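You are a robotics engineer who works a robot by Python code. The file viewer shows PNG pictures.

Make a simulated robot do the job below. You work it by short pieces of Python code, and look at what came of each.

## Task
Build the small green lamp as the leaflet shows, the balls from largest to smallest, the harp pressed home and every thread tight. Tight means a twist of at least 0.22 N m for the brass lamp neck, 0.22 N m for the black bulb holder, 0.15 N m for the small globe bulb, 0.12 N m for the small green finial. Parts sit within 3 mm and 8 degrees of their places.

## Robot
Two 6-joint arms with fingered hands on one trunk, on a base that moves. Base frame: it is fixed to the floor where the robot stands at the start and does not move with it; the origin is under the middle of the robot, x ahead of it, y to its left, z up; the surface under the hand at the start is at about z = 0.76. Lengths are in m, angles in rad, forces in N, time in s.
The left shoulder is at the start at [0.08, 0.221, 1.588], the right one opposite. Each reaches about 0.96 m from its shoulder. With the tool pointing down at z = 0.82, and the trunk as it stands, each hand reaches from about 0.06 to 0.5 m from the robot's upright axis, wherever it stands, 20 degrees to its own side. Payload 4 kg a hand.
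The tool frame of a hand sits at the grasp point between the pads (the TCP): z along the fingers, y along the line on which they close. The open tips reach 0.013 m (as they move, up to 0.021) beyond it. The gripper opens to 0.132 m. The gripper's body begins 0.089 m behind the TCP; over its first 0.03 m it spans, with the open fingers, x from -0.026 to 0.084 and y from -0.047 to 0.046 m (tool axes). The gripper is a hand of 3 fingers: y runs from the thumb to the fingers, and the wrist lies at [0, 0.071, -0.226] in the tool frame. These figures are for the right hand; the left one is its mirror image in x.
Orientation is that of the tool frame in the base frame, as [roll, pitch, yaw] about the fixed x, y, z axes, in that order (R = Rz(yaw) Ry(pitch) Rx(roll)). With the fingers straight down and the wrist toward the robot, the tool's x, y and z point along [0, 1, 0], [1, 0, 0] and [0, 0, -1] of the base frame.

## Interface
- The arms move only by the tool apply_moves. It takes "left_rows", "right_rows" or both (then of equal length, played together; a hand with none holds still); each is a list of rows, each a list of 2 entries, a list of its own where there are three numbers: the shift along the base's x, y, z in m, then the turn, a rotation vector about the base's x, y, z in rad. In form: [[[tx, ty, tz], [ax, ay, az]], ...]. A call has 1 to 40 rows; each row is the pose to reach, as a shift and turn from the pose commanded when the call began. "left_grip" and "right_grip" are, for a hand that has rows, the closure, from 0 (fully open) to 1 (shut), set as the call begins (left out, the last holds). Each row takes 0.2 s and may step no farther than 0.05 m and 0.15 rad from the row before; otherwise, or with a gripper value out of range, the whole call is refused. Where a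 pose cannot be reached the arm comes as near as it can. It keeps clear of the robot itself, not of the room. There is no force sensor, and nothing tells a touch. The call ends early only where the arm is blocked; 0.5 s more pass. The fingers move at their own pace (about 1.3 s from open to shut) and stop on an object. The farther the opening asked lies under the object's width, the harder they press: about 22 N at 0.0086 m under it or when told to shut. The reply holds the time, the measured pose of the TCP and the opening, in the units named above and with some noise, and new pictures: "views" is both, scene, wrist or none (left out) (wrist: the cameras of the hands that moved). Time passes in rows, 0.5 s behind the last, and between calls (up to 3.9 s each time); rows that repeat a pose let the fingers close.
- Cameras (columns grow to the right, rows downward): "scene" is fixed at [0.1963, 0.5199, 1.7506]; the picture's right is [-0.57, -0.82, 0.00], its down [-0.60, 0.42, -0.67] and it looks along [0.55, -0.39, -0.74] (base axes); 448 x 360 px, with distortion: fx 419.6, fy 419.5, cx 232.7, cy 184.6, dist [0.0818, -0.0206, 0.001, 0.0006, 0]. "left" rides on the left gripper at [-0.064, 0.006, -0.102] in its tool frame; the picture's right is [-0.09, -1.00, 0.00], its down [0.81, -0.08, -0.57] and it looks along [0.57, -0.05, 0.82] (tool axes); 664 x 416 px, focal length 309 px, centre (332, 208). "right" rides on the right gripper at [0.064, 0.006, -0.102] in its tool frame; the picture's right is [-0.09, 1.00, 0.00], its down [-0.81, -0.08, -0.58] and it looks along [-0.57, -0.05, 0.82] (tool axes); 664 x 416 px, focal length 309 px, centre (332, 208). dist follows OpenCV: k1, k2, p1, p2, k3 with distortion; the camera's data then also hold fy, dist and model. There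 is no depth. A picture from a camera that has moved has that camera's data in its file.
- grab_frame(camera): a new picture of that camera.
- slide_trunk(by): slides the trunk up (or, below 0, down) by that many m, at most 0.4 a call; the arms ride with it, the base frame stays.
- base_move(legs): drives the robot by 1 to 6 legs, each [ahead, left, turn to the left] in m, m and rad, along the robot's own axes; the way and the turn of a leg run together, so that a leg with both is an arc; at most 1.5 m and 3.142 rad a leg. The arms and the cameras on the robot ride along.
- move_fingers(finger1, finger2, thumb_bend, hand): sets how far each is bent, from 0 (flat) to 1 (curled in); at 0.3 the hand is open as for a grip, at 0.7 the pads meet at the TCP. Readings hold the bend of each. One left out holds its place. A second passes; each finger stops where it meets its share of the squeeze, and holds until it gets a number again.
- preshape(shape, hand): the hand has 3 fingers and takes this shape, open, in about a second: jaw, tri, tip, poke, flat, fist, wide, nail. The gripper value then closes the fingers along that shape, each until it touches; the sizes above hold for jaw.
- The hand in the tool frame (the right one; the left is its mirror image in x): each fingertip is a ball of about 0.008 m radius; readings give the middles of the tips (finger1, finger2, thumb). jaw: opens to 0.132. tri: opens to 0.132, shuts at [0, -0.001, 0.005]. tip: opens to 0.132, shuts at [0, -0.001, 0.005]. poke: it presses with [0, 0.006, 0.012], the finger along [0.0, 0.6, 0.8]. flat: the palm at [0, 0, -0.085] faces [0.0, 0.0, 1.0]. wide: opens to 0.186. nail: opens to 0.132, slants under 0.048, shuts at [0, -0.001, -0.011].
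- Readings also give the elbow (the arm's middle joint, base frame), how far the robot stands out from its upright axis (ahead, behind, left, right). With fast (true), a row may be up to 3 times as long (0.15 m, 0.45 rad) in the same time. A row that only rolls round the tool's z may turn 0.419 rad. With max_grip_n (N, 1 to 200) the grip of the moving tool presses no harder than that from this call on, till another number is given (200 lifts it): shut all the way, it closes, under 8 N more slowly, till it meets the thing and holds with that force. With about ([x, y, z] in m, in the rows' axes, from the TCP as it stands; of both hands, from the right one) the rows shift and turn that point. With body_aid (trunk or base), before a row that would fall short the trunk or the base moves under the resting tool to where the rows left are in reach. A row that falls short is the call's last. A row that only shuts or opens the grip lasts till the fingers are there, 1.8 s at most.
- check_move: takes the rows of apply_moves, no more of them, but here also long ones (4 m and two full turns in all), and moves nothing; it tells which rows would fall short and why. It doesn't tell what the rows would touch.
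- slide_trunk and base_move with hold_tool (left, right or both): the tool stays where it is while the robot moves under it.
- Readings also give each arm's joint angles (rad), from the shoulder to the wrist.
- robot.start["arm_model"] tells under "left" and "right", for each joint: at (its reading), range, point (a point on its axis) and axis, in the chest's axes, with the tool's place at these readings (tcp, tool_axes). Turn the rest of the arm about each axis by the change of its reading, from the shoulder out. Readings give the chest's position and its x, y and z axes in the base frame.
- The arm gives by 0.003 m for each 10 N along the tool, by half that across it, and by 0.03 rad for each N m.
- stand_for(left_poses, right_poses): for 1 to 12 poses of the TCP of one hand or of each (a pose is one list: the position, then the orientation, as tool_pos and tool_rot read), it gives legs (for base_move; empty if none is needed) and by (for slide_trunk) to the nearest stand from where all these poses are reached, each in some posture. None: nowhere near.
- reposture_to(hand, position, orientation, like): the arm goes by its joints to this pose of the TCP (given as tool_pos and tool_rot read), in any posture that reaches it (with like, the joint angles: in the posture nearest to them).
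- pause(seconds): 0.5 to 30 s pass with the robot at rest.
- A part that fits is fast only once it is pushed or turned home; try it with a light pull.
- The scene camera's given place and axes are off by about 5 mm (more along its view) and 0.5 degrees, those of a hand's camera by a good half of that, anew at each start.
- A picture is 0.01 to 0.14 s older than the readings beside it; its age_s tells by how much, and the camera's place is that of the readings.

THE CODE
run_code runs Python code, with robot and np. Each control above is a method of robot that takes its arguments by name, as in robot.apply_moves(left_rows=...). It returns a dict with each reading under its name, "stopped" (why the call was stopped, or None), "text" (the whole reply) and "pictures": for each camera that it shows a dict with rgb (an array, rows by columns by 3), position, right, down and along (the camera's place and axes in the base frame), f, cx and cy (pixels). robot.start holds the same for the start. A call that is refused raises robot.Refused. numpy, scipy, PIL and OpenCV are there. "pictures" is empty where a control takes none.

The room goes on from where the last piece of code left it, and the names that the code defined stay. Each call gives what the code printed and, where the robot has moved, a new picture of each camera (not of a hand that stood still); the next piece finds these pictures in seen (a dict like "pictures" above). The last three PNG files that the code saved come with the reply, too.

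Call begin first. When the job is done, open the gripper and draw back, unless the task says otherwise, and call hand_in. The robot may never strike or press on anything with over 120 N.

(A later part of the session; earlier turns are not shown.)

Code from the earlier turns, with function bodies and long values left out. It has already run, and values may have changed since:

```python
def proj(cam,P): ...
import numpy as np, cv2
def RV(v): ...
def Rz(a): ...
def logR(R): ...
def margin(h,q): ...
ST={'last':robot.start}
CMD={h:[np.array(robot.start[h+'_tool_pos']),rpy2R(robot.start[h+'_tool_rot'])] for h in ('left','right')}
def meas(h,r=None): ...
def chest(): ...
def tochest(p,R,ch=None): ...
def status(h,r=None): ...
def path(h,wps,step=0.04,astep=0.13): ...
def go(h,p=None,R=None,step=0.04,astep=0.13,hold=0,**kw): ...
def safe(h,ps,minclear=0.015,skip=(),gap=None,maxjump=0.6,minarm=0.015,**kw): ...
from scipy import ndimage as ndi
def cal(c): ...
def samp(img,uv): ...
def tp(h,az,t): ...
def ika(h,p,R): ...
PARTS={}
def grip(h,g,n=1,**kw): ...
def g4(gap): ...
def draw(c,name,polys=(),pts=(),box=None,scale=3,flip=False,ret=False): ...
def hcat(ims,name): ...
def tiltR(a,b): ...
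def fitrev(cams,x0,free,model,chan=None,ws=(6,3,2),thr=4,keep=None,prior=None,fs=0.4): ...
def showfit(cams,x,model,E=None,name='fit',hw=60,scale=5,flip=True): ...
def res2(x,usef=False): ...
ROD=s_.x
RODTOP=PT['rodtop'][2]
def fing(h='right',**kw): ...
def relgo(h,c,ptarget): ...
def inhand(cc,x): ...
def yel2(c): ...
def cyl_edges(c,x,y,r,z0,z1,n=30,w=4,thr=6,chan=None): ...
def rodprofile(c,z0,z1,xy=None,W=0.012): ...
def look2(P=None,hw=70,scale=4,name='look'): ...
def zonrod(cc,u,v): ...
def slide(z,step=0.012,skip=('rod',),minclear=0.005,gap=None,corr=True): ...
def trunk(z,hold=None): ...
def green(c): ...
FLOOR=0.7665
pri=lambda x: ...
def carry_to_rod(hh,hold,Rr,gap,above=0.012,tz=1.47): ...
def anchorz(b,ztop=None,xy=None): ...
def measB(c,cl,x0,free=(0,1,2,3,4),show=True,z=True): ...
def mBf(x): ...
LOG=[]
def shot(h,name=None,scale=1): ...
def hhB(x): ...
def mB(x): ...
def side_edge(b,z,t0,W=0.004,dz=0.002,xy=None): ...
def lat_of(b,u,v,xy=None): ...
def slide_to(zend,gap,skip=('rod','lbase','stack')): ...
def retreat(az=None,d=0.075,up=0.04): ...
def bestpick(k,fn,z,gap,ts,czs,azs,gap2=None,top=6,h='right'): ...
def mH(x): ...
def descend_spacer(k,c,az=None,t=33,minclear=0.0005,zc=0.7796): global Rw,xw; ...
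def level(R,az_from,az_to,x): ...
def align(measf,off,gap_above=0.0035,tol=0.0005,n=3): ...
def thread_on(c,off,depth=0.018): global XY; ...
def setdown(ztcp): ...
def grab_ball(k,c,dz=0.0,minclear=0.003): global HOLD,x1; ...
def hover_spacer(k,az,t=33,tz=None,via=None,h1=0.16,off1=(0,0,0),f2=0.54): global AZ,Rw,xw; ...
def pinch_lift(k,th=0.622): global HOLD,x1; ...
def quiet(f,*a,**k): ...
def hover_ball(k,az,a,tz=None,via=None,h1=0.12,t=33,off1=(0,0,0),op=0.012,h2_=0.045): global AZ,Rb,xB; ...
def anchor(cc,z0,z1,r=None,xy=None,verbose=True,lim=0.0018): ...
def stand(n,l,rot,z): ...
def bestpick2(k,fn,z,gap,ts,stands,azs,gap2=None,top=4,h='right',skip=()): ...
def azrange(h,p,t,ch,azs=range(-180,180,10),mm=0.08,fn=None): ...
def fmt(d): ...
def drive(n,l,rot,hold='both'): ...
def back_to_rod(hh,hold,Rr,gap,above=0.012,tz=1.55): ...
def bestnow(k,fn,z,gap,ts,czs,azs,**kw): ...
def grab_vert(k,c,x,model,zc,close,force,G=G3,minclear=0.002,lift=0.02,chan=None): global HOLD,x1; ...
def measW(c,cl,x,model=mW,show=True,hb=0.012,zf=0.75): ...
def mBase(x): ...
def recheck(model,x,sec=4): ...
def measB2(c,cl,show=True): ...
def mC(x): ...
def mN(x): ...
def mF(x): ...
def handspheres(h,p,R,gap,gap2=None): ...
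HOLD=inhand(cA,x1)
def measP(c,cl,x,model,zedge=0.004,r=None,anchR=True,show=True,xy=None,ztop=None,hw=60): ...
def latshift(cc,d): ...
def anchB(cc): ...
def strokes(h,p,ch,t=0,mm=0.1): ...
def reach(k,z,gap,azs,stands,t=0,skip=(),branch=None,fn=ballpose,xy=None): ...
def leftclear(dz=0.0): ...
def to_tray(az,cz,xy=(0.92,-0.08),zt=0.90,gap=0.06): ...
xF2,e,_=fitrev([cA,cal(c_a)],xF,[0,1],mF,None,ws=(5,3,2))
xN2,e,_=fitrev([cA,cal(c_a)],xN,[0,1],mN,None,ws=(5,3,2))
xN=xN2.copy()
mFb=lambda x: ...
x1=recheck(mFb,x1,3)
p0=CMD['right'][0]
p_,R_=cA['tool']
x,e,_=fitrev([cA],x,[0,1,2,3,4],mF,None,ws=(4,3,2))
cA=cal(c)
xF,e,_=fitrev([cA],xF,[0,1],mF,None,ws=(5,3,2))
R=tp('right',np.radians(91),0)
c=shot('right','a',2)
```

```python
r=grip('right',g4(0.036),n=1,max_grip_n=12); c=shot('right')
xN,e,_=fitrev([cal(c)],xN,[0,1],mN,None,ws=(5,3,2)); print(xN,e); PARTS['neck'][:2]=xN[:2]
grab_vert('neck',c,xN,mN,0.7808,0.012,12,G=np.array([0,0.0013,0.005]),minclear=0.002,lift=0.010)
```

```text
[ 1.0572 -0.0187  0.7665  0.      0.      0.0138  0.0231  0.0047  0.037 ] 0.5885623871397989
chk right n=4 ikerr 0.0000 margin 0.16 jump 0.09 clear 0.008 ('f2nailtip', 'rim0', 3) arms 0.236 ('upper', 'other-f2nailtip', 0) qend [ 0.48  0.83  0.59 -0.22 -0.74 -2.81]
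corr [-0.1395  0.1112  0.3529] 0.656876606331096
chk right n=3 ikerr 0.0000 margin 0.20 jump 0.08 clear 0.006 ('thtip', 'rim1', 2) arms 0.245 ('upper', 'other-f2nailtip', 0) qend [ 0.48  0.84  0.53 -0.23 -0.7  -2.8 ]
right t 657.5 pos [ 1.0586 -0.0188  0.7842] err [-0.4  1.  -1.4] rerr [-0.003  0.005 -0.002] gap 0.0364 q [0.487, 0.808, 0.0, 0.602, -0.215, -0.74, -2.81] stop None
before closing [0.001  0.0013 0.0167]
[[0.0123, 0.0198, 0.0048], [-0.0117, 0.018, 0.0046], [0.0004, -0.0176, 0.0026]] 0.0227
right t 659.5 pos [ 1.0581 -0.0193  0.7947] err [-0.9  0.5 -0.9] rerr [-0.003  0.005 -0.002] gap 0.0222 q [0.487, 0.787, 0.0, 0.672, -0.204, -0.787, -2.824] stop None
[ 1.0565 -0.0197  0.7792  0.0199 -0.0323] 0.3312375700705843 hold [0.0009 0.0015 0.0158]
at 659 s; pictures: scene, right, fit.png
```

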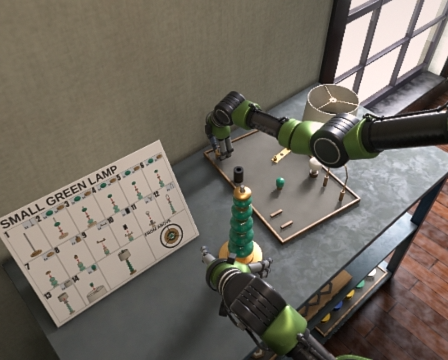

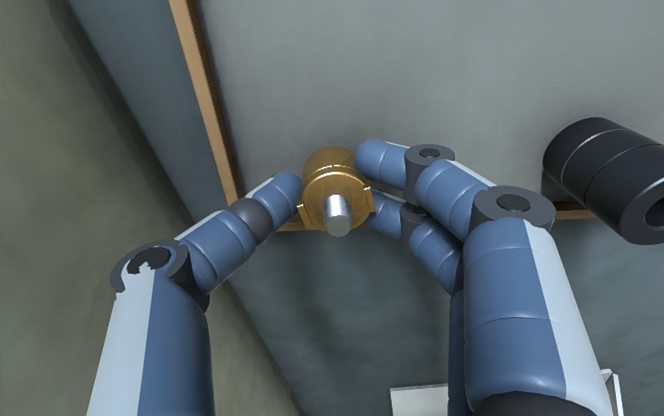

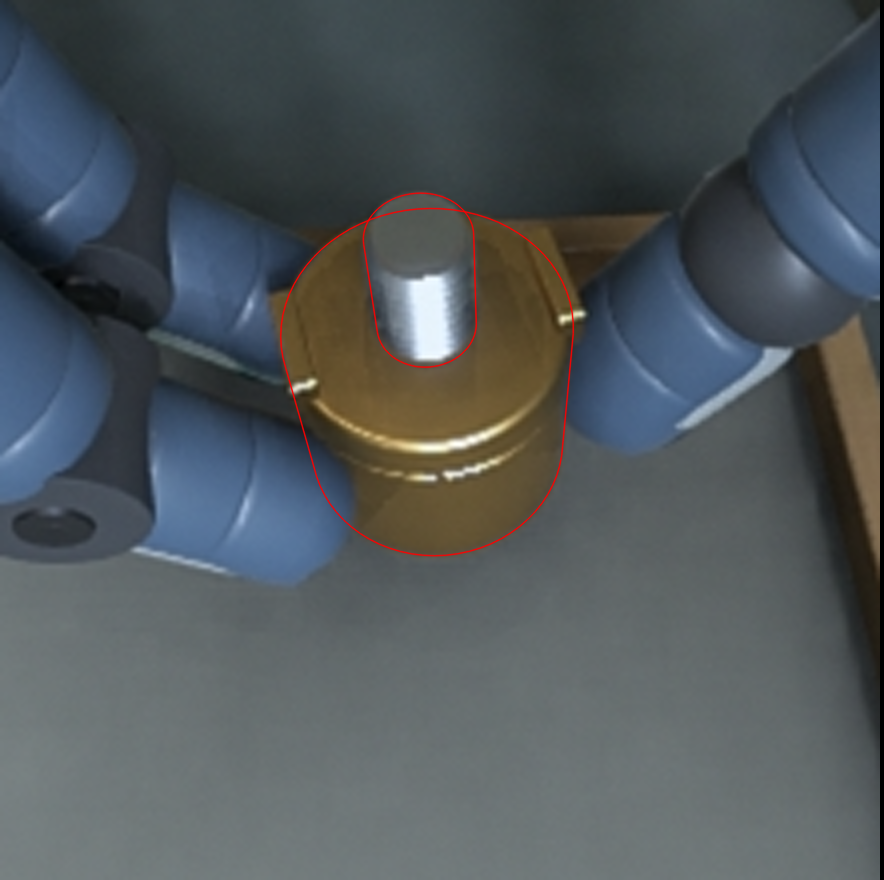

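```python
x1=recheck(mN,x1,5)
p0=CMD['right'][0]; R=tp('right',np.radians(68),0)
safe('right',path('right',[((p0[0],p0[1],0.85),None,0.012),((1.0,-0.05,0.875),tp('right',np.radians(82),0),0.025),((0.84,-0.03,0.90),R,0.03)]),gap=0.025,minclear=0.005)
trunk(chest()[0][2]+1.066-meas('left')[0][2]); status('left')
for st in [(0.15,-0.09,0.0),(0.155,-0.085,0.3)]:
  for cz in (1.47,1.55):
    ch=stand(*st,cz)
    print(st,cz,[(np.round(q,1),round(margin('left',q),2)) for q in ika('left',*tochest(*CMD['left'],ch))][:1],[(np.round(q,1),round(margin('right',q),2)) for q in ika('right',*tochest(*CMD['right'],ch)) if q[4]<0], strokes('right',np.array([ROD[0],ROD[1],1.068]),ch)[:2])
```

```text
after pause: shift mm [-0.0774 -0.6574  1.5394] tilt [-0.0399 -0.0306] 0.0212
chk right n=14 ikerr 0.0000 margin 0.14 jump 0.17 clear 0.015 ('f2nailtip', 'rim0', 0) arms 0.185 ('fore', 'other-f2nailtip', 13) qend [ 0.33  0.23  1.89 -0.47 -1.58 -2.5 ]
trunk [0.171, -0.0569, 1.4717] None
left t 670.3 pos [0.6176 0.2195 1.0645] err [0. 0. 0.] rerr [0. 0. 0.] gap 0.1317 q [-0.374, 0.051, 0.0, 1.946, 0.375, -0.951, -2.505] stop None
(0.15, -0.09, 0.0) 1.47 [(array([ 0.4, -0.2,  2.2,  0.5, -1. , -2.7]), np.float64(0.32))] [(array([-0.4,  0.6,  1.3, -0.5, -1.4, -2.3]), np.float64(0.57))] [(70, 150, 220, 'q6-1.4 q7+2.9'), (70, 50, 120, 'q6-1.9 q7-1.8')]
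(0.15, -0.09, 0.0) 1.55 [(array([ 0.4, -0.3,  2. ,  0.6, -0.8, -2.8]), np.float64(0.16))] [(array([-0.4,  0.6,  1.1, -0.5, -1.2, -2.2]), np.float64(0.76))] [(90, 150, 240, 'q6-1.2 q7+2.8'), (90, 30, 120, 'q6-1.9 q7-1.3')]
(0.155, -0.085, 0.3) 1.47 [(array([-0. , -0.1,  2.1,  0.4, -1. , -2.5]), np.float64(0.46))] [(array([-0. ,  0.4,  1.6, -0.5, -1.5, -2.4]), np.float64(0.47))] [(60, 60, 120, 'q6-1.9 q7-2.0'), (50, 160, 210, 'q6-1.5 q7+2.7')]
(0.155, -0.085, 0.3) 1.55 [(array([-0. , -0.1,  1.9,  0.5, -0.8, -2.7]), np.float64(0.32))] [(array([-0. ,  0.3,  1.5, -0.5, -1.4, -2.3]), np.float64(0.65))] [(70, 150, 220, 'q6-1.3 q7+2.9'), (70, 50, 120, 'q6-1.8 q7-1.7')]
at 670 s; pictures: scene, right, left
```

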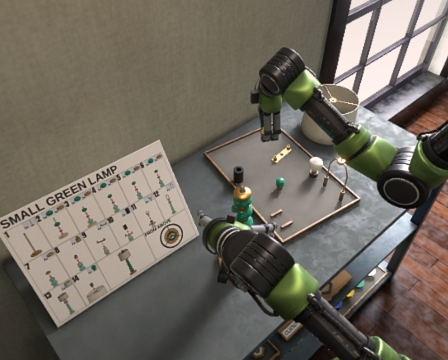

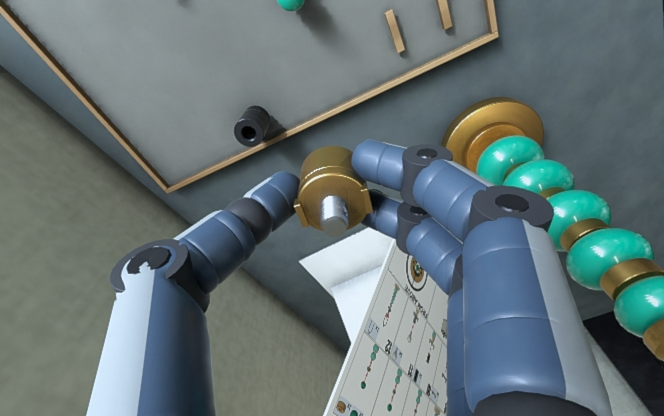

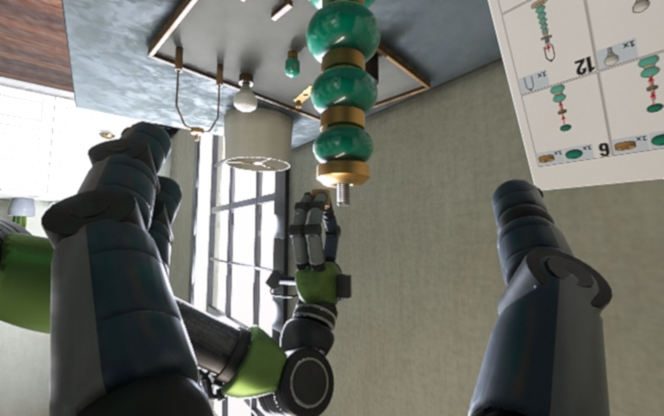

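```python
c=shot('right'); cA=cal(c); p_,R_=cA['tool']; x=x1.copy(); x[:3]=p_+R_@HOLD[0]; x[3:5]=0
x,e,_=fitrev([cA],x,[0,1,2,3,4],mN,None,ws=(4,3,2)); print(inhand(cA,x),e,ST['last']['right_finger_gap'],ST['last']['right_fingertips'])
old=[l for l in LOG if l['hand']=='right'][-3:]
hcat([draw(cal(l),None,box=(290,135,380,245),scale=6,flip=True,ret=True) for l in old],'cmp'); showfit([cA],x,mN,hw=60,scale=7)
```

```text
(array([0.001 , 0.0007, 0.0169]), array([[-0.3684, -0.9289, -0.0372],
       [-0.9296,  0.3676,  0.0269],
       [-0.0113,  0.0445, -0.9989]])) 0.39465929497225716 0.0212 [[0.0119, 0.0162, 0.0045], [-0.0124, 0.0171, 0.0045], [0.0001, -0.0189, 0.004]]
at 670 s; pictures: cmp.png, fit.png
```

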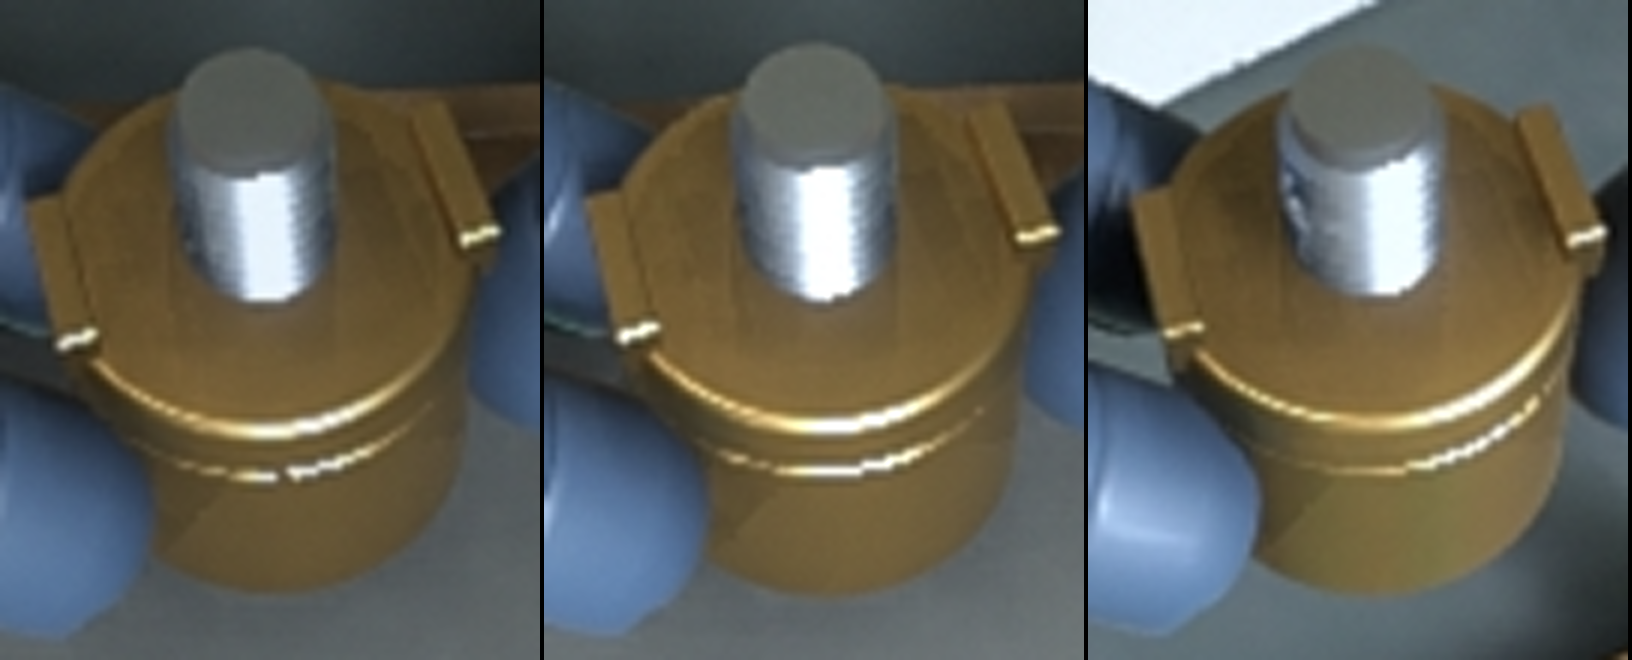

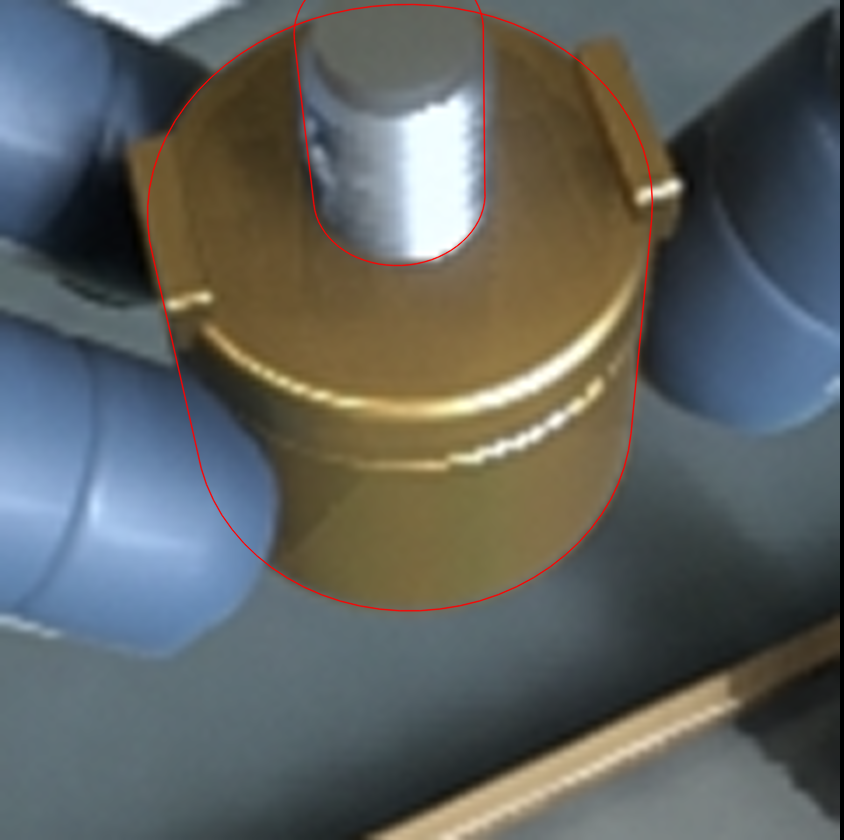

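```python
HOLD=inhand(cA,x); x1=x.copy()
drive(0.15,-0.09,0.0); status('right'); status('left')
trunk(1.55,hold='both'); status('right'); status('left')
Rr=tp('right',np.radians(100),0)
pr=np.array([ROD[0],ROD[1],RODTOP+0.022])-Rr@HOLD[0]
safe('right',path('right',[((0.79,0.04,pr[2]+0.012),Rr,0.03),(pr+[0,0,0.010],Rr,0.025),(pr,Rr,0.01)]),gap=0.025,minclear=0.008); go('right',hold=1); status('right')
c,cl=look2(hw=70,scale=5)
```

```text
base [0.1574, -0.0664, 0.122] target [ 0.1604 -0.0699] 0.129 None [0.737, 0.29, 0.381, 0.313]
right t 675.6 pos [ 0.8399 -0.0304  1.0337] err [0. 0. 0.] rerr [0. 0. 0.] gap 0.0212 q [-0.372, 0.579, 0.0, 1.342, -0.525, -1.45, -2.32] stop None
left t 675.6 pos [0.6201 0.2193 1.066 ] err [0. 0. 0.] rerr [0. 0. 0.] gap 0.1317 q [0.4, -0.269, 0.0, 2.265, 0.543, -1.019, -2.674] stop None
trunk [0.167, -0.0645, 1.549] None
right t 677.5 pos [ 0.8393 -0.0306  1.033 ] err [0. 0. 0.] rerr [0. 0. 0.] gap 0.0212 q [-0.372, 0.546, 0.0, 1.169, -0.548, -1.272, -2.213] stop None
left t 677.5 pos [0.6204 0.2193 1.0639] err [0. 0. 0.] rerr [0. 0. 0.] gap 0.1317 q [0.4, -0.311, 0.0, 2.068, 0.646, -0.82, -2.841] stop None
chk right n=12 ikerr 0.0000 margin 0.26 jump 0.11 clear 0.028 ('f1nailtip', 'rod', 11) arms 0.085 ('f2j2', 'other-f2tip', 11) qend [-0.72  0.5   1.43 -0.42 -1.37 -2.5 ]
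right t 681.6 pos [0.6988 0.1455 1.0966] err [-0.2 -1.1 -0.4] rerr [ 0.001 -0.    -0.001] gap 0.0212 q [-0.726, 0.492, 0.0, 1.449, -0.424, -1.379, -2.501] stop None
at 682 s; pictures: scene, right, look.png
```

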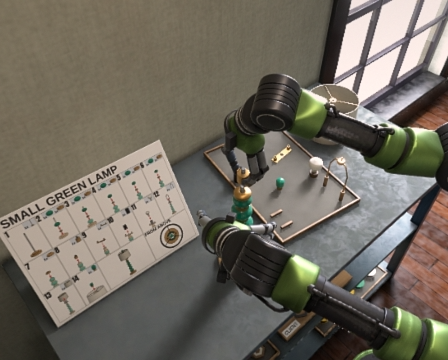

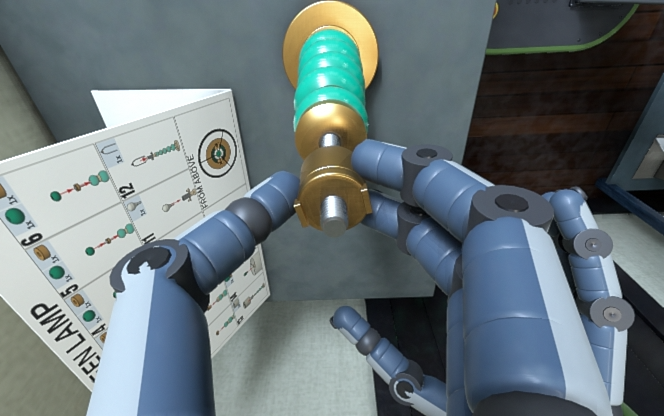

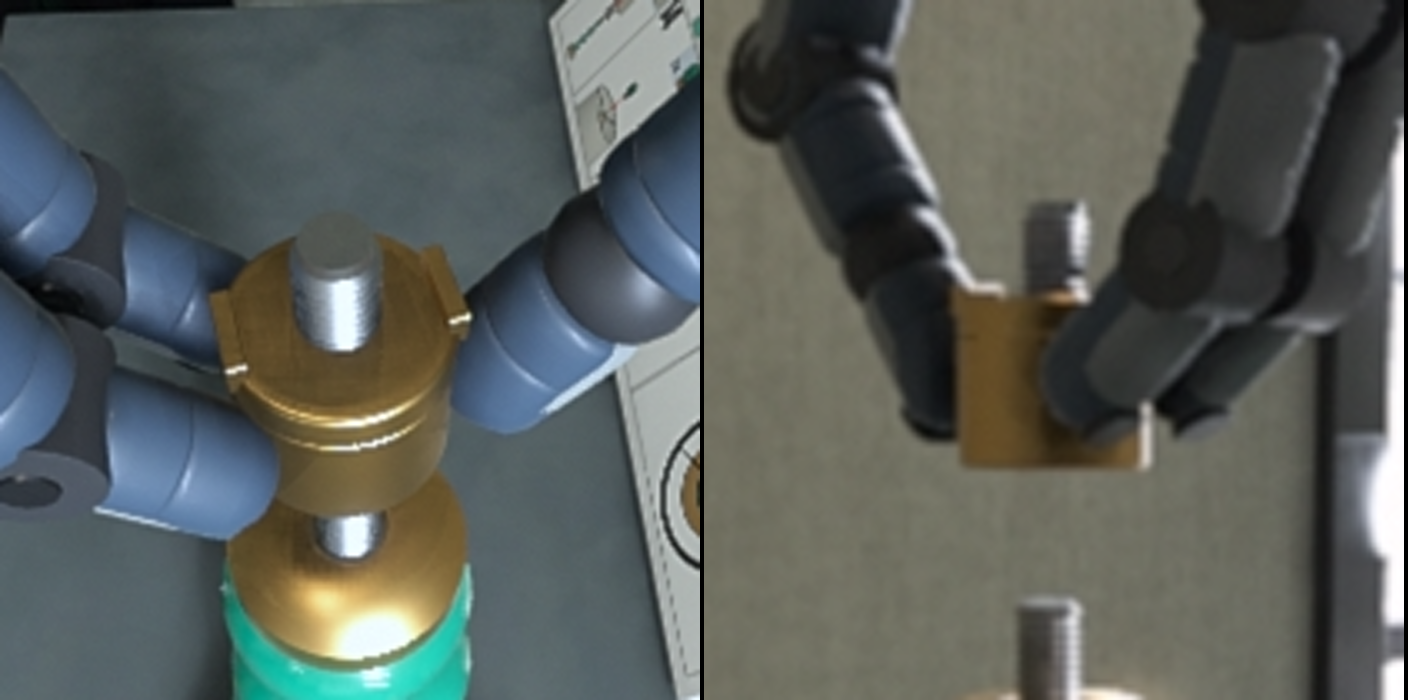

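```python
ZL=[1.047,1.055]
def anchC(cc): return anchor(cc,1.036,1.039,r=0.0202)
a=anchC(cal(c)); a2=anchor(cal(c),1.045,1.049); b=anchorz(anchor(cal(cl),*ZL))
p_,R_=a['tool']; x=x1.copy(); x[:3]=p_+R_@HOLD[0]; x[3:5]=0; x[5:9]=[0.0145,0.025,0.005,0.039]; x[2]-=0.002
for i in range(2):
    x,e,_=fitrev([a,b],x,[0,1,2,3,4,5,6,7,8],mN,None,ws=(5,3,2)); print((x[:3]-[ROD[0],ROD[1],RODTOP])*1000,x[3:],e)
showfit([a,b],x,mN,hw=65,scale=6)
```

```text
anchor right shift -0.10 width 39.60
  anchor right shift -0.33 width 9.20
  anchor left shift 0.12 width 9.70
  anchor z -0.00
[-0.5535 -0.3096 21.2357] [-0.026  -0.0214  0.014   0.023   0.0037  0.0379] 0.32976572067298093
[-0.567  -0.3273 21.2441] [-0.0262 -0.0211  0.014   0.023   0.0037  0.0378] 0.3186851857602164
at 682 s; pictures: fit.png
```

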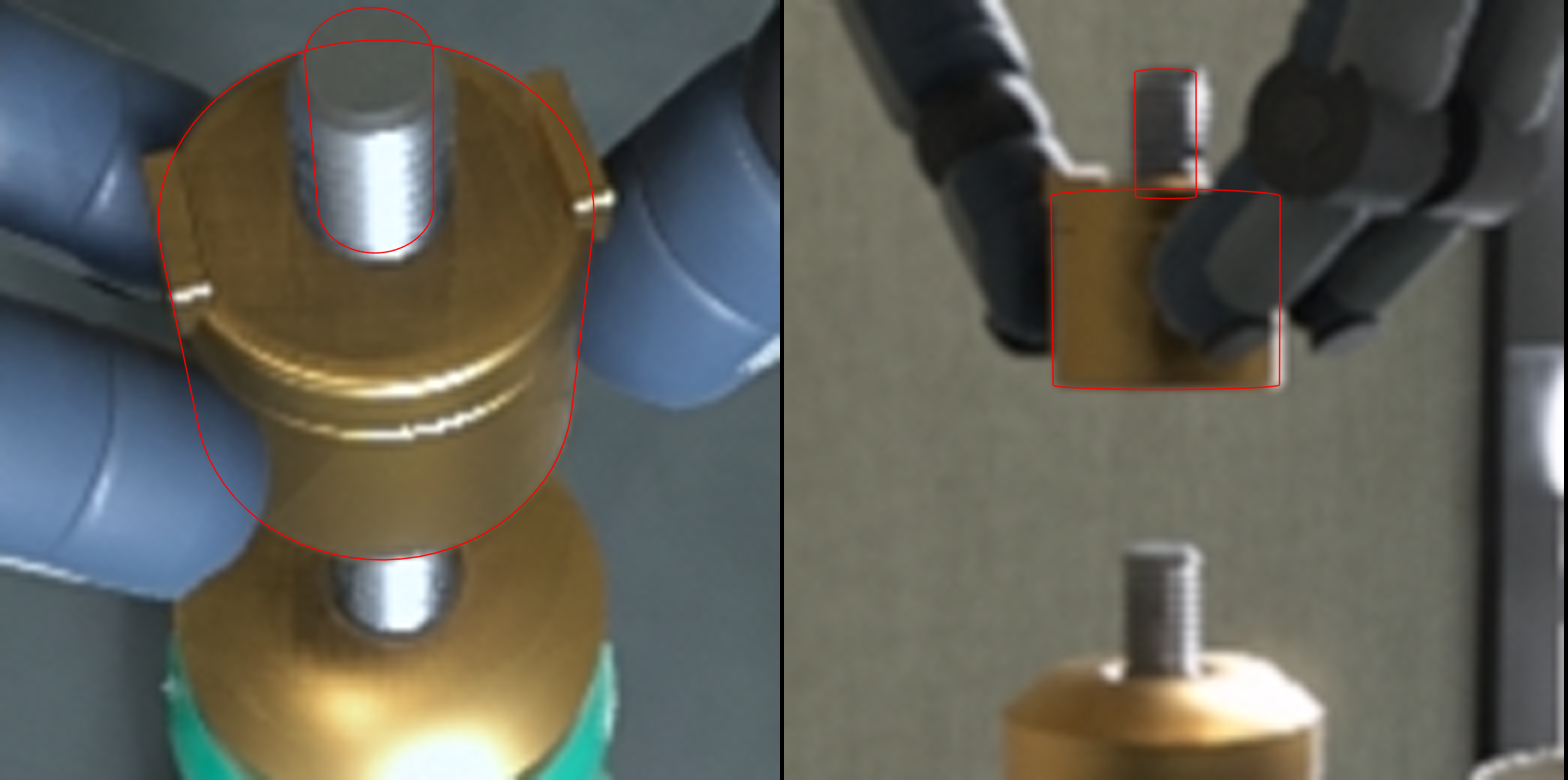

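```python
def mN(x):
    r,h,rs,hs=x[5:9]; return x[:3],tiltR(x[3],x[4]),[([(r-0.0004,0),(r,0.0004),(r,h-0.0008),(r-0.0008,h)],True),([(rs,h+0.002),(rs,hs-0.001),(rs-0.001,hs)],True)]
x[5:9]=[0.014,0.024,0.0048,0.038]
for i in range(2):
    x,e,_=fitrev([a,b],x,[0,1,2,3,4,6,8],mN,None,ws=(3,2,2)); print((x[:3]-[ROD[0],ROD[1],RODTOP])*1000,x[3:],e)
showfit([a,b],x,mN,hw=85,scale=5)
print([side_edge(b,x[2]+dz,t,W=0.002,dz=0.001)*1000 for dz,t in [(0.002,-0.014),(0.002,0.014),(0.019,-0.014),(0.032,-0.0048),(0.032,0.0048)]])
```

```text
[-0.4952 -0.2522 21.0343] [-0.0072 -0.0229  0.014   0.0241  0.0048  0.0382] 0.3492361469298544
[-0.4962 -0.2608 21.0405] [-0.0076 -0.0229  0.014   0.0241  0.0048  0.0382] 0.34625834192149796
[np.float64(-13.200000000000017), np.float64(13.69999999999999), np.float64(-13.600000000000016), np.float64(-3.6999999999999913), np.float64(3.3999999999999986)]
at 682 s; pictures: fit.png
```

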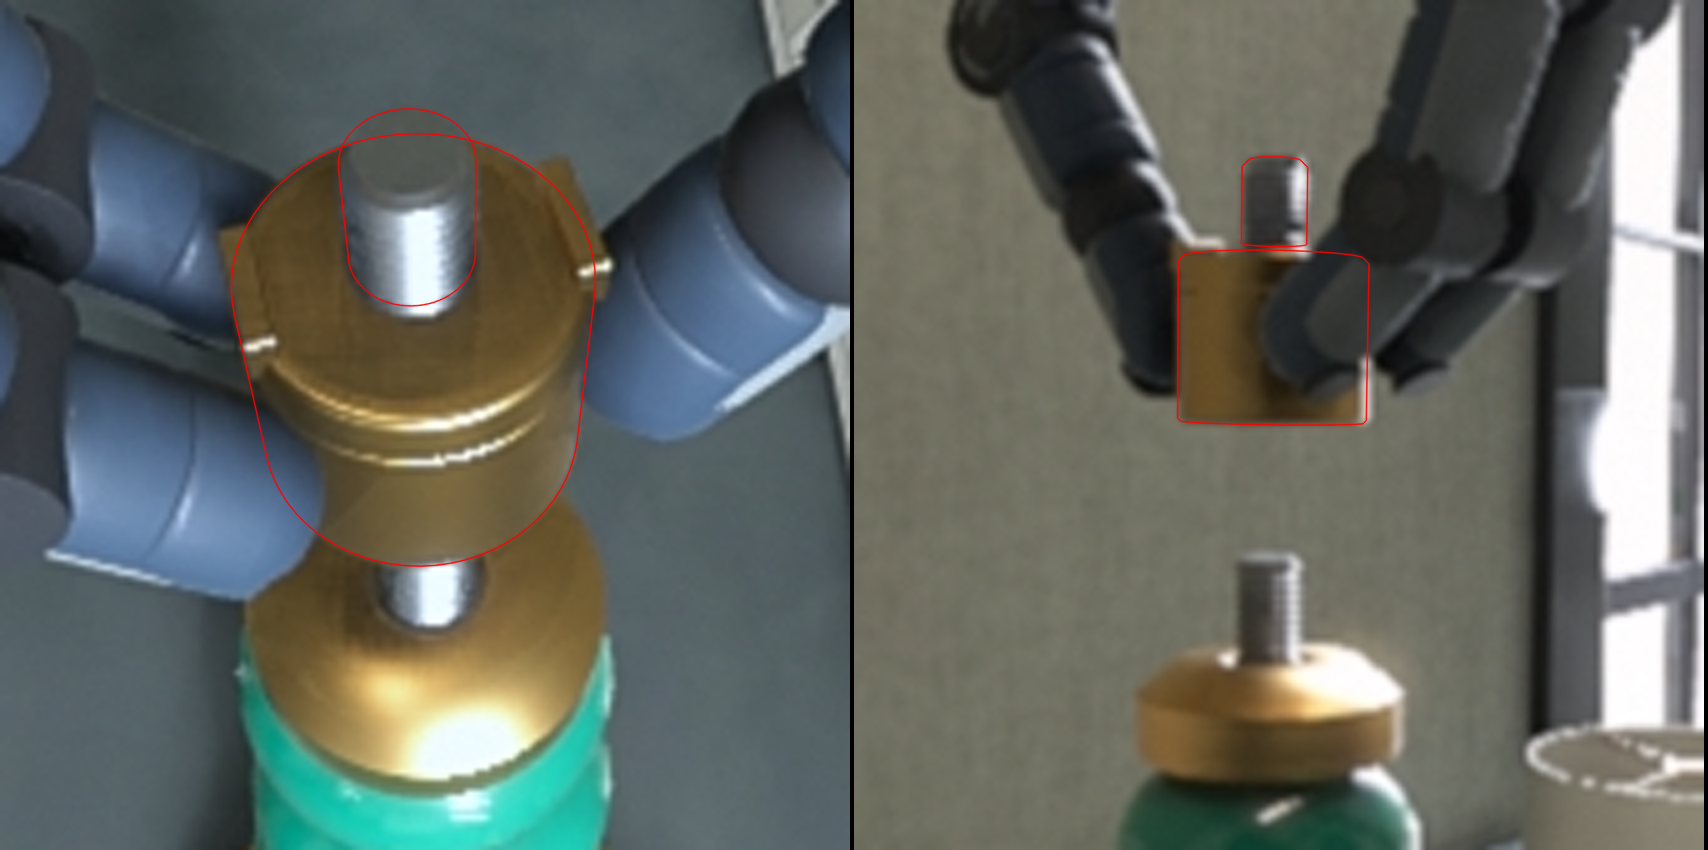

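```python
xN=x.copy(); HOLD=inhand(a,x); print(HOLD[0], HOLD[1][:,2])
def azof(R): return np.degrees(np.arctan2(-R[1,0],-R[0,0]))
def about(p,R,C,Q): return C+Q@(p-C), Q@R
p,R=CMD['right']; C=p+R@HOLD[0]
p,R=about(p,R,C,RV([-x[3],-x[4],0]))
def arc(p,R,C,daz,dz=0,step=0.2,dxy=(0,0)):
    n=max(1,int(np.ceil(abs(np.radians(daz))/step))); out=[]
    for i in range(1,n+1):
        pp,RR=about(p,R,C,Rz(np.radians(daz)*i/n)); out.append((pp+np.array([dxy[0],dxy[1],dz])*i/n,RR))
    return out
ps=[(p,R)]+arc(p,R,C,120-azof(R),step=0.14); safe('right',ps,gap=0.025,minclear=0.008)
DRY=[]
def rec():
    c=shot('right'); cl=shot('left'); a=quiet(anchC,cal(c)); b=quiet(lambda:anchorz(anchor(cal(cl),*ZL)))
    p_,R_=a['tool']; xx=xN.copy(); xx[:3]=p_+R_@HOLD[0]; xx[3:5]=0
    xx,e,_=fitrev([a,b],xx,[0,1,2,3,4],mN,None,ws=(4,3,2)); pm,Rm=meas('right'); Cc=CMD['right'][0]+CMD['right'][1]@HOLD[0]
    print('az %.0f'%azof(CMD['right'][1]),'seen',np.round((xx[:3]-[ROD[0],ROD[1],RODTOP])*1000,1),np.round(xx[3:5],3),'e%.2f'%e,'read',np.round((pm+Rm@HOLD[0]-[ROD[0],ROD[1],RODTOP])*1000,1),'cmd',np.round((Cc-[ROD[0],ROD[1],RODTOP])*1000,1),'rerr',np.round(logR(Rm@CMD['right'][1].T),4))
    DRY.append((azof(CMD['right'][1]),xx,a,b)); return xx
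rec()
for i in range(4):
    p,R=CMD['right']; C=p+R@HOLD[0]; safe('right',arc(p,R,C,-22,step=0.14),gap=0.025,minclear=0.008); rec()
```

```text
[0.0004 0.0005 0.0178] [-0.0114  0.0222 -0.9997]
chk right n=4 ikerr 0.0000 margin 0.14 jump 0.12 clear 0.028 ('thnailtip', 'rod', 0) arms 0.086 ('f2j2', 'other-f2tip', 1) qend [-0.68  0.48  1.46 -0.17 -1.29 -2.87]
az 120 seen [-0.7 -0.3 22.1] [ 0.004 -0.002] e0.31 read [ 0.3  1.1 21.9] cmd [ 0.1  0.6 21.1] rerr [ 0.0053 -0.     -0.0018]
chk right n=3 ikerr 0.0000 margin 0.27 jump 0.14 clear 0.028 ('thnailtip', 'rod', 2) arms 0.086 ('f2j2', 'other-f2tip', 1) qend [-0.72  0.51  1.41 -0.42 -1.39 -2.47]
az 98 seen [-0.3  0.5 22.3] [0.033 0.006] e0.48 read [-0.2  1.2 21.9] cmd [ 0.1  0.6 21.1] rerr [0.0052 0.0031 0.0002]
chk right n=3 ikerr 0.0000 margin 0.46 jump 0.13 clear 0.028 ('thnailtip', 'rod', 2) arms 0.087 ('f1j2', 'other-f2tip', 2) qend [-0.75  0.57  1.32 -0.59 -1.55 -2.11]
az 76 seen [ 0.9 -0.6 21.7] [-0.006  0.004] e0.42 read [ 0.1 -0.3 22.4] cmd [ 0.1  0.6 21.1] rerr [ 0.0011  0.0021 -0.0008]
chk right n=3 ikerr 0.0000 margin 0.27 jump 0.12 clear 0.028 ('thnailtip', 'rod', 2) arms 0.080 ('f2j2', 'other-thtip', 2) qend [-0.76  0.64  1.2  -0.68 -1.73 -1.78]
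az 54 seen [ 0.8 -0.6 21.8] [0.003 0.002] e0.39 read [ 0.  -0.1 22.7] cmd [ 0.1  0.6 21.1] rerr [ 0.0024  0.0023 -0.0028]
chk right n=3 ikerr 0.0000 margin 0.08 jump 0.12 clear 0.028 ('thnailtip', 'rod', 2) arms 0.076 ('f2j2', 'other-thtip', 2) qend [-0.76  0.72  1.05 -0.69 -1.92 -1.44]
az 32 seen [ 0.6 -1.3 20.2] [-0.008  0.004] e0.42 read [-0.8 -0.4 20.3] cmd [ 0.1  0.6 21.1] rerr [-0.0037 -0.003   0.001 ]
at 688 s; pictures: scene, right
```

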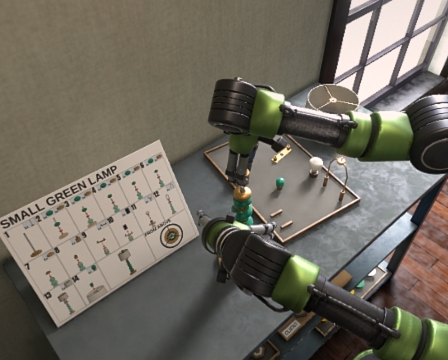

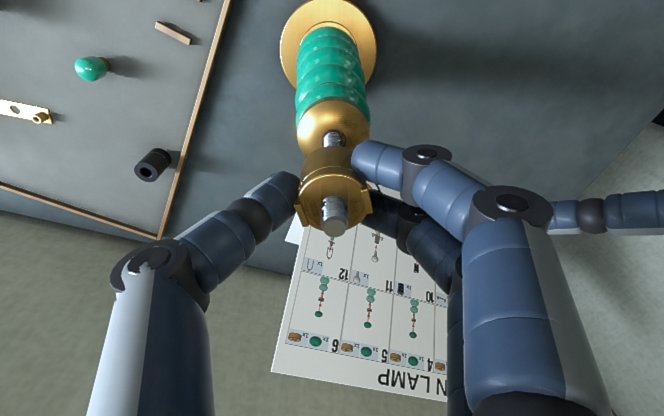

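```python
p,R=CMD['right']; C=p+R@HOLD[0]; safe('right',arc(p,R,C,80-azof(R),dz=-0.018,step=0.14),gap=0.025,minclear=0.005); go('right',hold=1)
xx=rec(); off=xx[:3]-[ROD[0],ROD[1],RODTOP]
if np.hypot(*off[:2])>0.0005:
    go('right',CMD['right'][0]+[-off[0],-off[1],0.0025-off[2]],step=0.003,hold=1); xx=rec(); off=xx[:3]-[ROD[0],ROD[1],RODTOP]
showfit(DRY[-1][2:],xx,mN,hw=70,scale=5)
```

```text
chk right n=6 ikerr 0.0000 margin 0.16 jump 0.12 clear 0.015 ('thtip', 'rod', 5) arms 0.075 ('f2j2', 'other-thtip', 0) qend [-0.74  0.55  1.31 -0.57 -1.48 -2.15]
az 80 seen [0.4 0.6 3.4] [-0.004 -0.002] e0.42 read [-0.5  1.1  4.2] cmd [0.1 0.6 3.1] rerr [ 0.0032 -0.0023 -0.0017]
az 80 seen [-0.4  0.1  3. ] [ 0.031 -0.008] e0.55 read [-0.6  0.4  2.5] cmd [-0.3 -0.1  2.2] rerr [ 0.0032 -0.0023 -0.0017]
at 691 s; pictures: scene, right, fit.png
```

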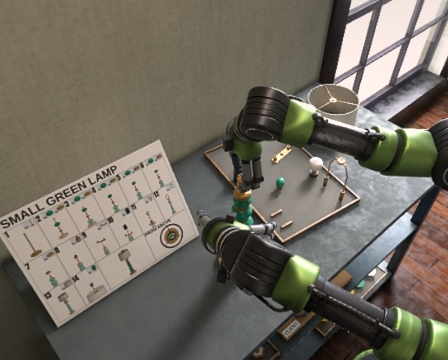

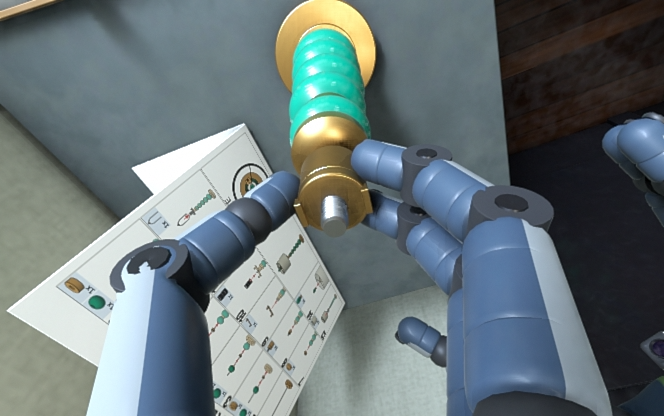

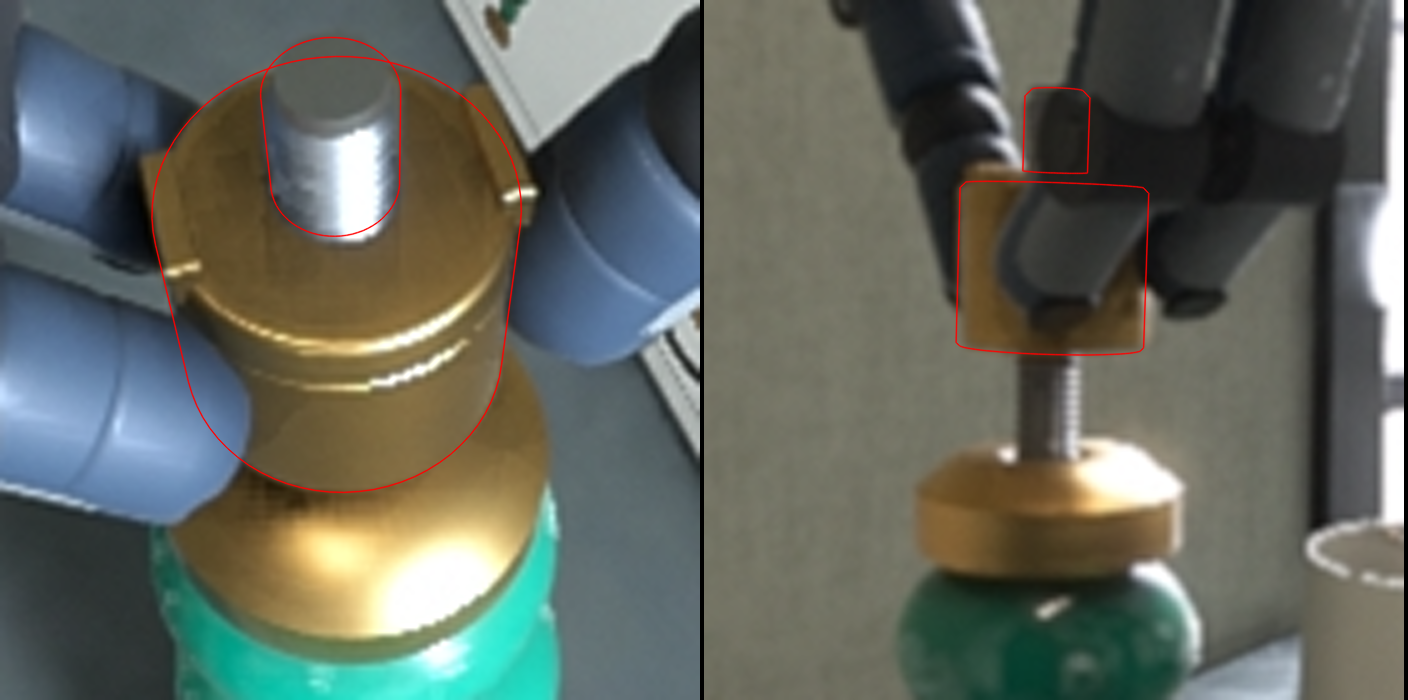

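```python
B0=dict(DRY[0][3])
def bfix(cl): d=dict(B0); d['rgb']=cl['rgb']; return d
def zedge(b,z0,t0,t1,W=0.003,front=0.0,xy=None):
    "height of a level edge seen from the side; front = how far towards the camera it lies"
    xy=ROD[:2] if xy is None else np.array(xy)
    v=xy-b['position'][:2]; v/=np.linalg.norm(v); s=np.array([v[1],-v[0]]); zz=np.arange(z0-W,z0+W,0.0001); ts=np.linspace(t0,t1,9)
    P=np.array([[*(xy+s*t-v*np.sqrt(max(front**2-t*t,0))),z] for z in zz for t in ts]); uv=proj(b,P); im=b['rgb'].astype(float)
    pf=np.stack([samp(im[...,k],uv).reshape(len(zz),-1).mean(1) for k in range(3)],1)
    g=np.linalg.norm(ndi.gaussian_filter1d(pf,4,axis=0,order=1,mode='nearest'),axis=1); return zz[g.argmax()]
def edge2(b,z,t0,W=0.003,dz=0.001):
    "outermost strong edge near t0"
    xy=ROD[:2]; v=xy-b['position'][:2]; v/=np.linalg.norm(v); s=np.array([v[1],-v[0]]); ts=np.arange(t0-W,t0+W,0.0001); zz=np.linspace(z-dz,z+dz,7)
    P=np.array([[xy[0]+s[0]*t,xy[1]+s[1]*t,z] for t in ts for z in zz]); uv=proj(b,P); im=b['rgb'].astype(float)
    pf=np.stack([samp(im[...,k],uv).reshape(len(ts),-1).mean(1) for k in range(3)],1); return ts,pf
for d in [DRY[0],DRY[2],DRY[-2],DRY[-1]]:
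    b=bfix(d[3]); zb=zedge(b,d[1][2],-0.012,-0.007,front=0.014)
    print('zb %.1f'%((zb-RODTOP)*1000),'neck edges',[round(side_edge(b,zb+0.002,t,W=0.0025,dz=0.001)*1000,1) for t in (-0.014,0.014)],'rod',[round(side_edge(b,1.05,t,W=0.002,dz=0.003)*1000,1) for t in (-0.005,0.005)],'cap',[round(side_edge(b,1.035,t,W=0.002,dz=0.002)*1000,1) for t in (-0.02,0.02)])
import matplotlib; matplotlib.use('Agg'); import matplotlib.pyplot as plt
fig,ax=plt.subplots(3,1,figsize=(12,9))
for a_,z in zip(ax,(zb+0.002,1.050,1.035)):
    ts,pf=edge2(b,z,0,W=0.024); [a_.plot(ts*1000,pf[:,k],'rgb'[k]) for k in range(3)]; a_.grid(); a_.set_xticks(range(-24,25,2))
fig.savefig('prof.png')
```

```text
zb 22.2 neck edges [np.float64(-13.1), np.float64(13.7)] rod [np.float64(-4.5), np.float64(4.8)] cap [np.float64(-19.9), np.float64(20.5)]
zb 21.6 neck edges [np.float64(-13.4), np.float64(13.1)] rod [np.float64(-4.5), np.float64(4.8)] cap [np.float64(-19.6), np.float64(20.7)]
zb 3.0 neck edges [np.float64(-13.8), np.float64(12.8)] rod [np.float64(-4.4), np.float64(4.8)] cap [np.float64(-19.6), np.float64(20.7)]
zb 2.2 neck edges [np.float64(-12.7), np.float64(13.9)] rod [np.float64(-4.5), np.float64(4.8)] cap [np.float64(-19.9), np.float64(20.4)]
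Traceback (most recent call last):
  File "code167", line 18, in <module>
    import matplotlib; matplotlib.use('Agg'); import matplotlib.pyplot as plt
    ^^^^^^^^^^^^^^^^^
ModuleNotFoundError: No module named 'matplotlib'
at 691 s; pictures: none, as the robot has not moved
```

```python
def lookN(zg,r=0.014,show=False):
    cl=shot('left'); b=bfix(cl); zb=zedge(b,zg,-r*0.86,-r*0.5,front=r)
    e=[round(side_edge(b,zb+0.002,t,W=0.0025,dz=0.001)*1000,1) for t in (-r,r)]; cp=[round(side_edge(b,1.035,t,W=0.002,dz=0.002)*1000,1) for t in (-0.02,0.02)]
    pm,Rm=meas('right'); print('az %.0f zb %.1f'%(azof(CMD['right'][1]),(zb-RODTOP)*1000),'edges',e,'cap',cp,'lag',np.round((pm-CMD['right'][0])*1000,1),'rerr',np.round(logR(Rm@CMD['right'][1].T),4),'gap',ST['last']['right_finger_gap'])
    return zb,b
go('right',CMD['right'][0]+[0.0004,0.0006,-0.001],step=0.002,hold=1); zb,b=lookN(RODTOP+0.001)
for i in range(3):
    go('right',CMD['right'][0]+[0,0,-0.0015],step=0.002,hold=1); zb,b=lookN(zb-0.001)
c,cl=look2(hw=60,scale=6)
```

```text
az 80 zb 1.3 edges [np.float64(-13.5), np.float64(13.1)] cap [np.float64(-19.7), np.float64(20.6)] lag [ 0.9 -0.4  0.9] rerr [ 0.0032 -0.0023 -0.0017] gap 0.0212
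az 80 zb 0.1 edges [np.float64(-13.3), np.float64(13.1)] cap [np.float64(-19.8), np.float64(20.5)] lag [ 0.1 -0.6 -0.3] rerr [ 0.0032 -0.0023 -0.0017] gap 0.0212
az 80 zb -1.4 edges [np.float64(-13.9), np.float64(12.6)] cap [np.float64(-19.8), np.float64(20.5)] lag [-0.3 -0.5  1.3] rerr [ 0.0032 -0.0023 -0.0017] gap 0.0212
az 80 zb -3.5 edges [np.float64(-13.6), np.float64(12.9)] cap [np.float64(-19.8), np.float64(20.5)] lag [ 0.5 -2.   0.9] rerr [ 0.0032 -0.0023 -0.0017] gap 0.0212
at 693 s; pictures: scene, right, look.png
```

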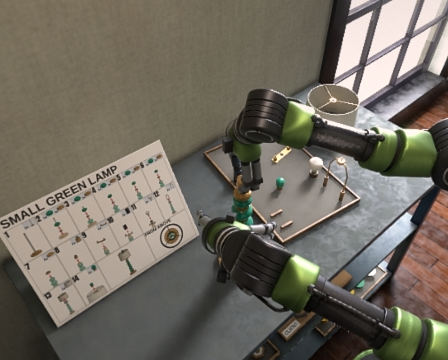

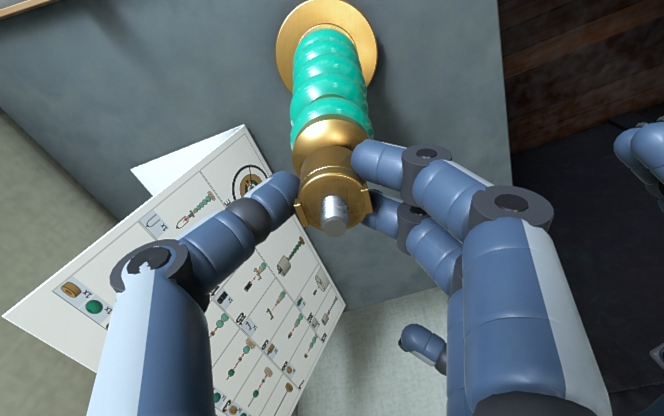

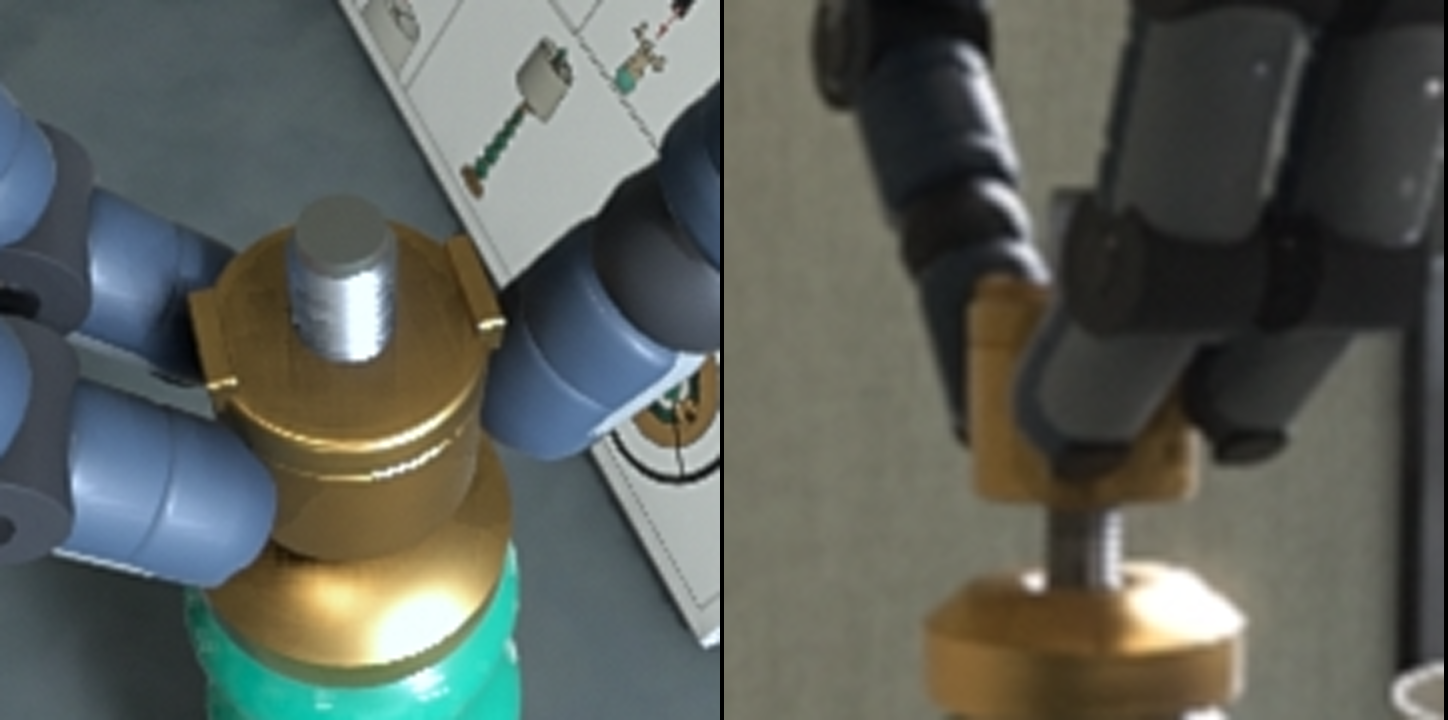

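```python
for i in range(5):
    z0=zb; go('right',CMD['right'][0]+[0,0,-0.0015],step=0.002,hold=1); zb,b=lookN(zb-0.001)
    if z0-zb<0.0005: break
print((CMD['right'][0]+CMD['right'][1]@HOLD[0]-[ROD[0],ROD[1],RODTOP])*1000)
c,cl=look2(hw=60,scale=6)
```

```text
az 80 zb -5.0 edges [np.float64(-14.0), np.float64(12.5)] cap [np.float64(-19.9), np.float64(20.5)] lag [0.9 1.1 0.3] rerr [ 0.0032 -0.0023 -0.0017] gap 0.0212
az 80 zb -6.0 edges [np.float64(-13.9), np.float64(12.9)] cap [np.float64(-19.8), np.float64(20.5)] lag [ 0.3 -0.5  1.2] rerr [ 0.0032 -0.0023 -0.0017] gap 0.0211
az 80 zb -7.5 edges [np.float64(-13.4), np.float64(13.1)] cap [np.float64(-19.8), np.float64(20.5)] lag [ 0.1 -0.6  0. ] rerr [ 0.0032 -0.0023 -0.0017] gap 0.0211
az 80 zb -8.9 edges [np.float64(-14.0), np.float64(12.4)] cap [np.float64(-19.6), np.float64(20.5)] lag [ 0.7 -0.7  1.3] rerr [ 0.0032 -0.0023 -0.0017] gap 0.0211
az 80 zb -9.9 edges [np.float64(-13.8), np.float64(12.5)] cap [np.float64(-19.6), np.float64(20.7)] lag [1.4 1.1 0.9] rerr [ 0.0048 -0.0046 -0.0017] gap 0.0212
[  0.0985   0.5374 -10.8202]
at 696 s; pictures: scene, right, look.png
```

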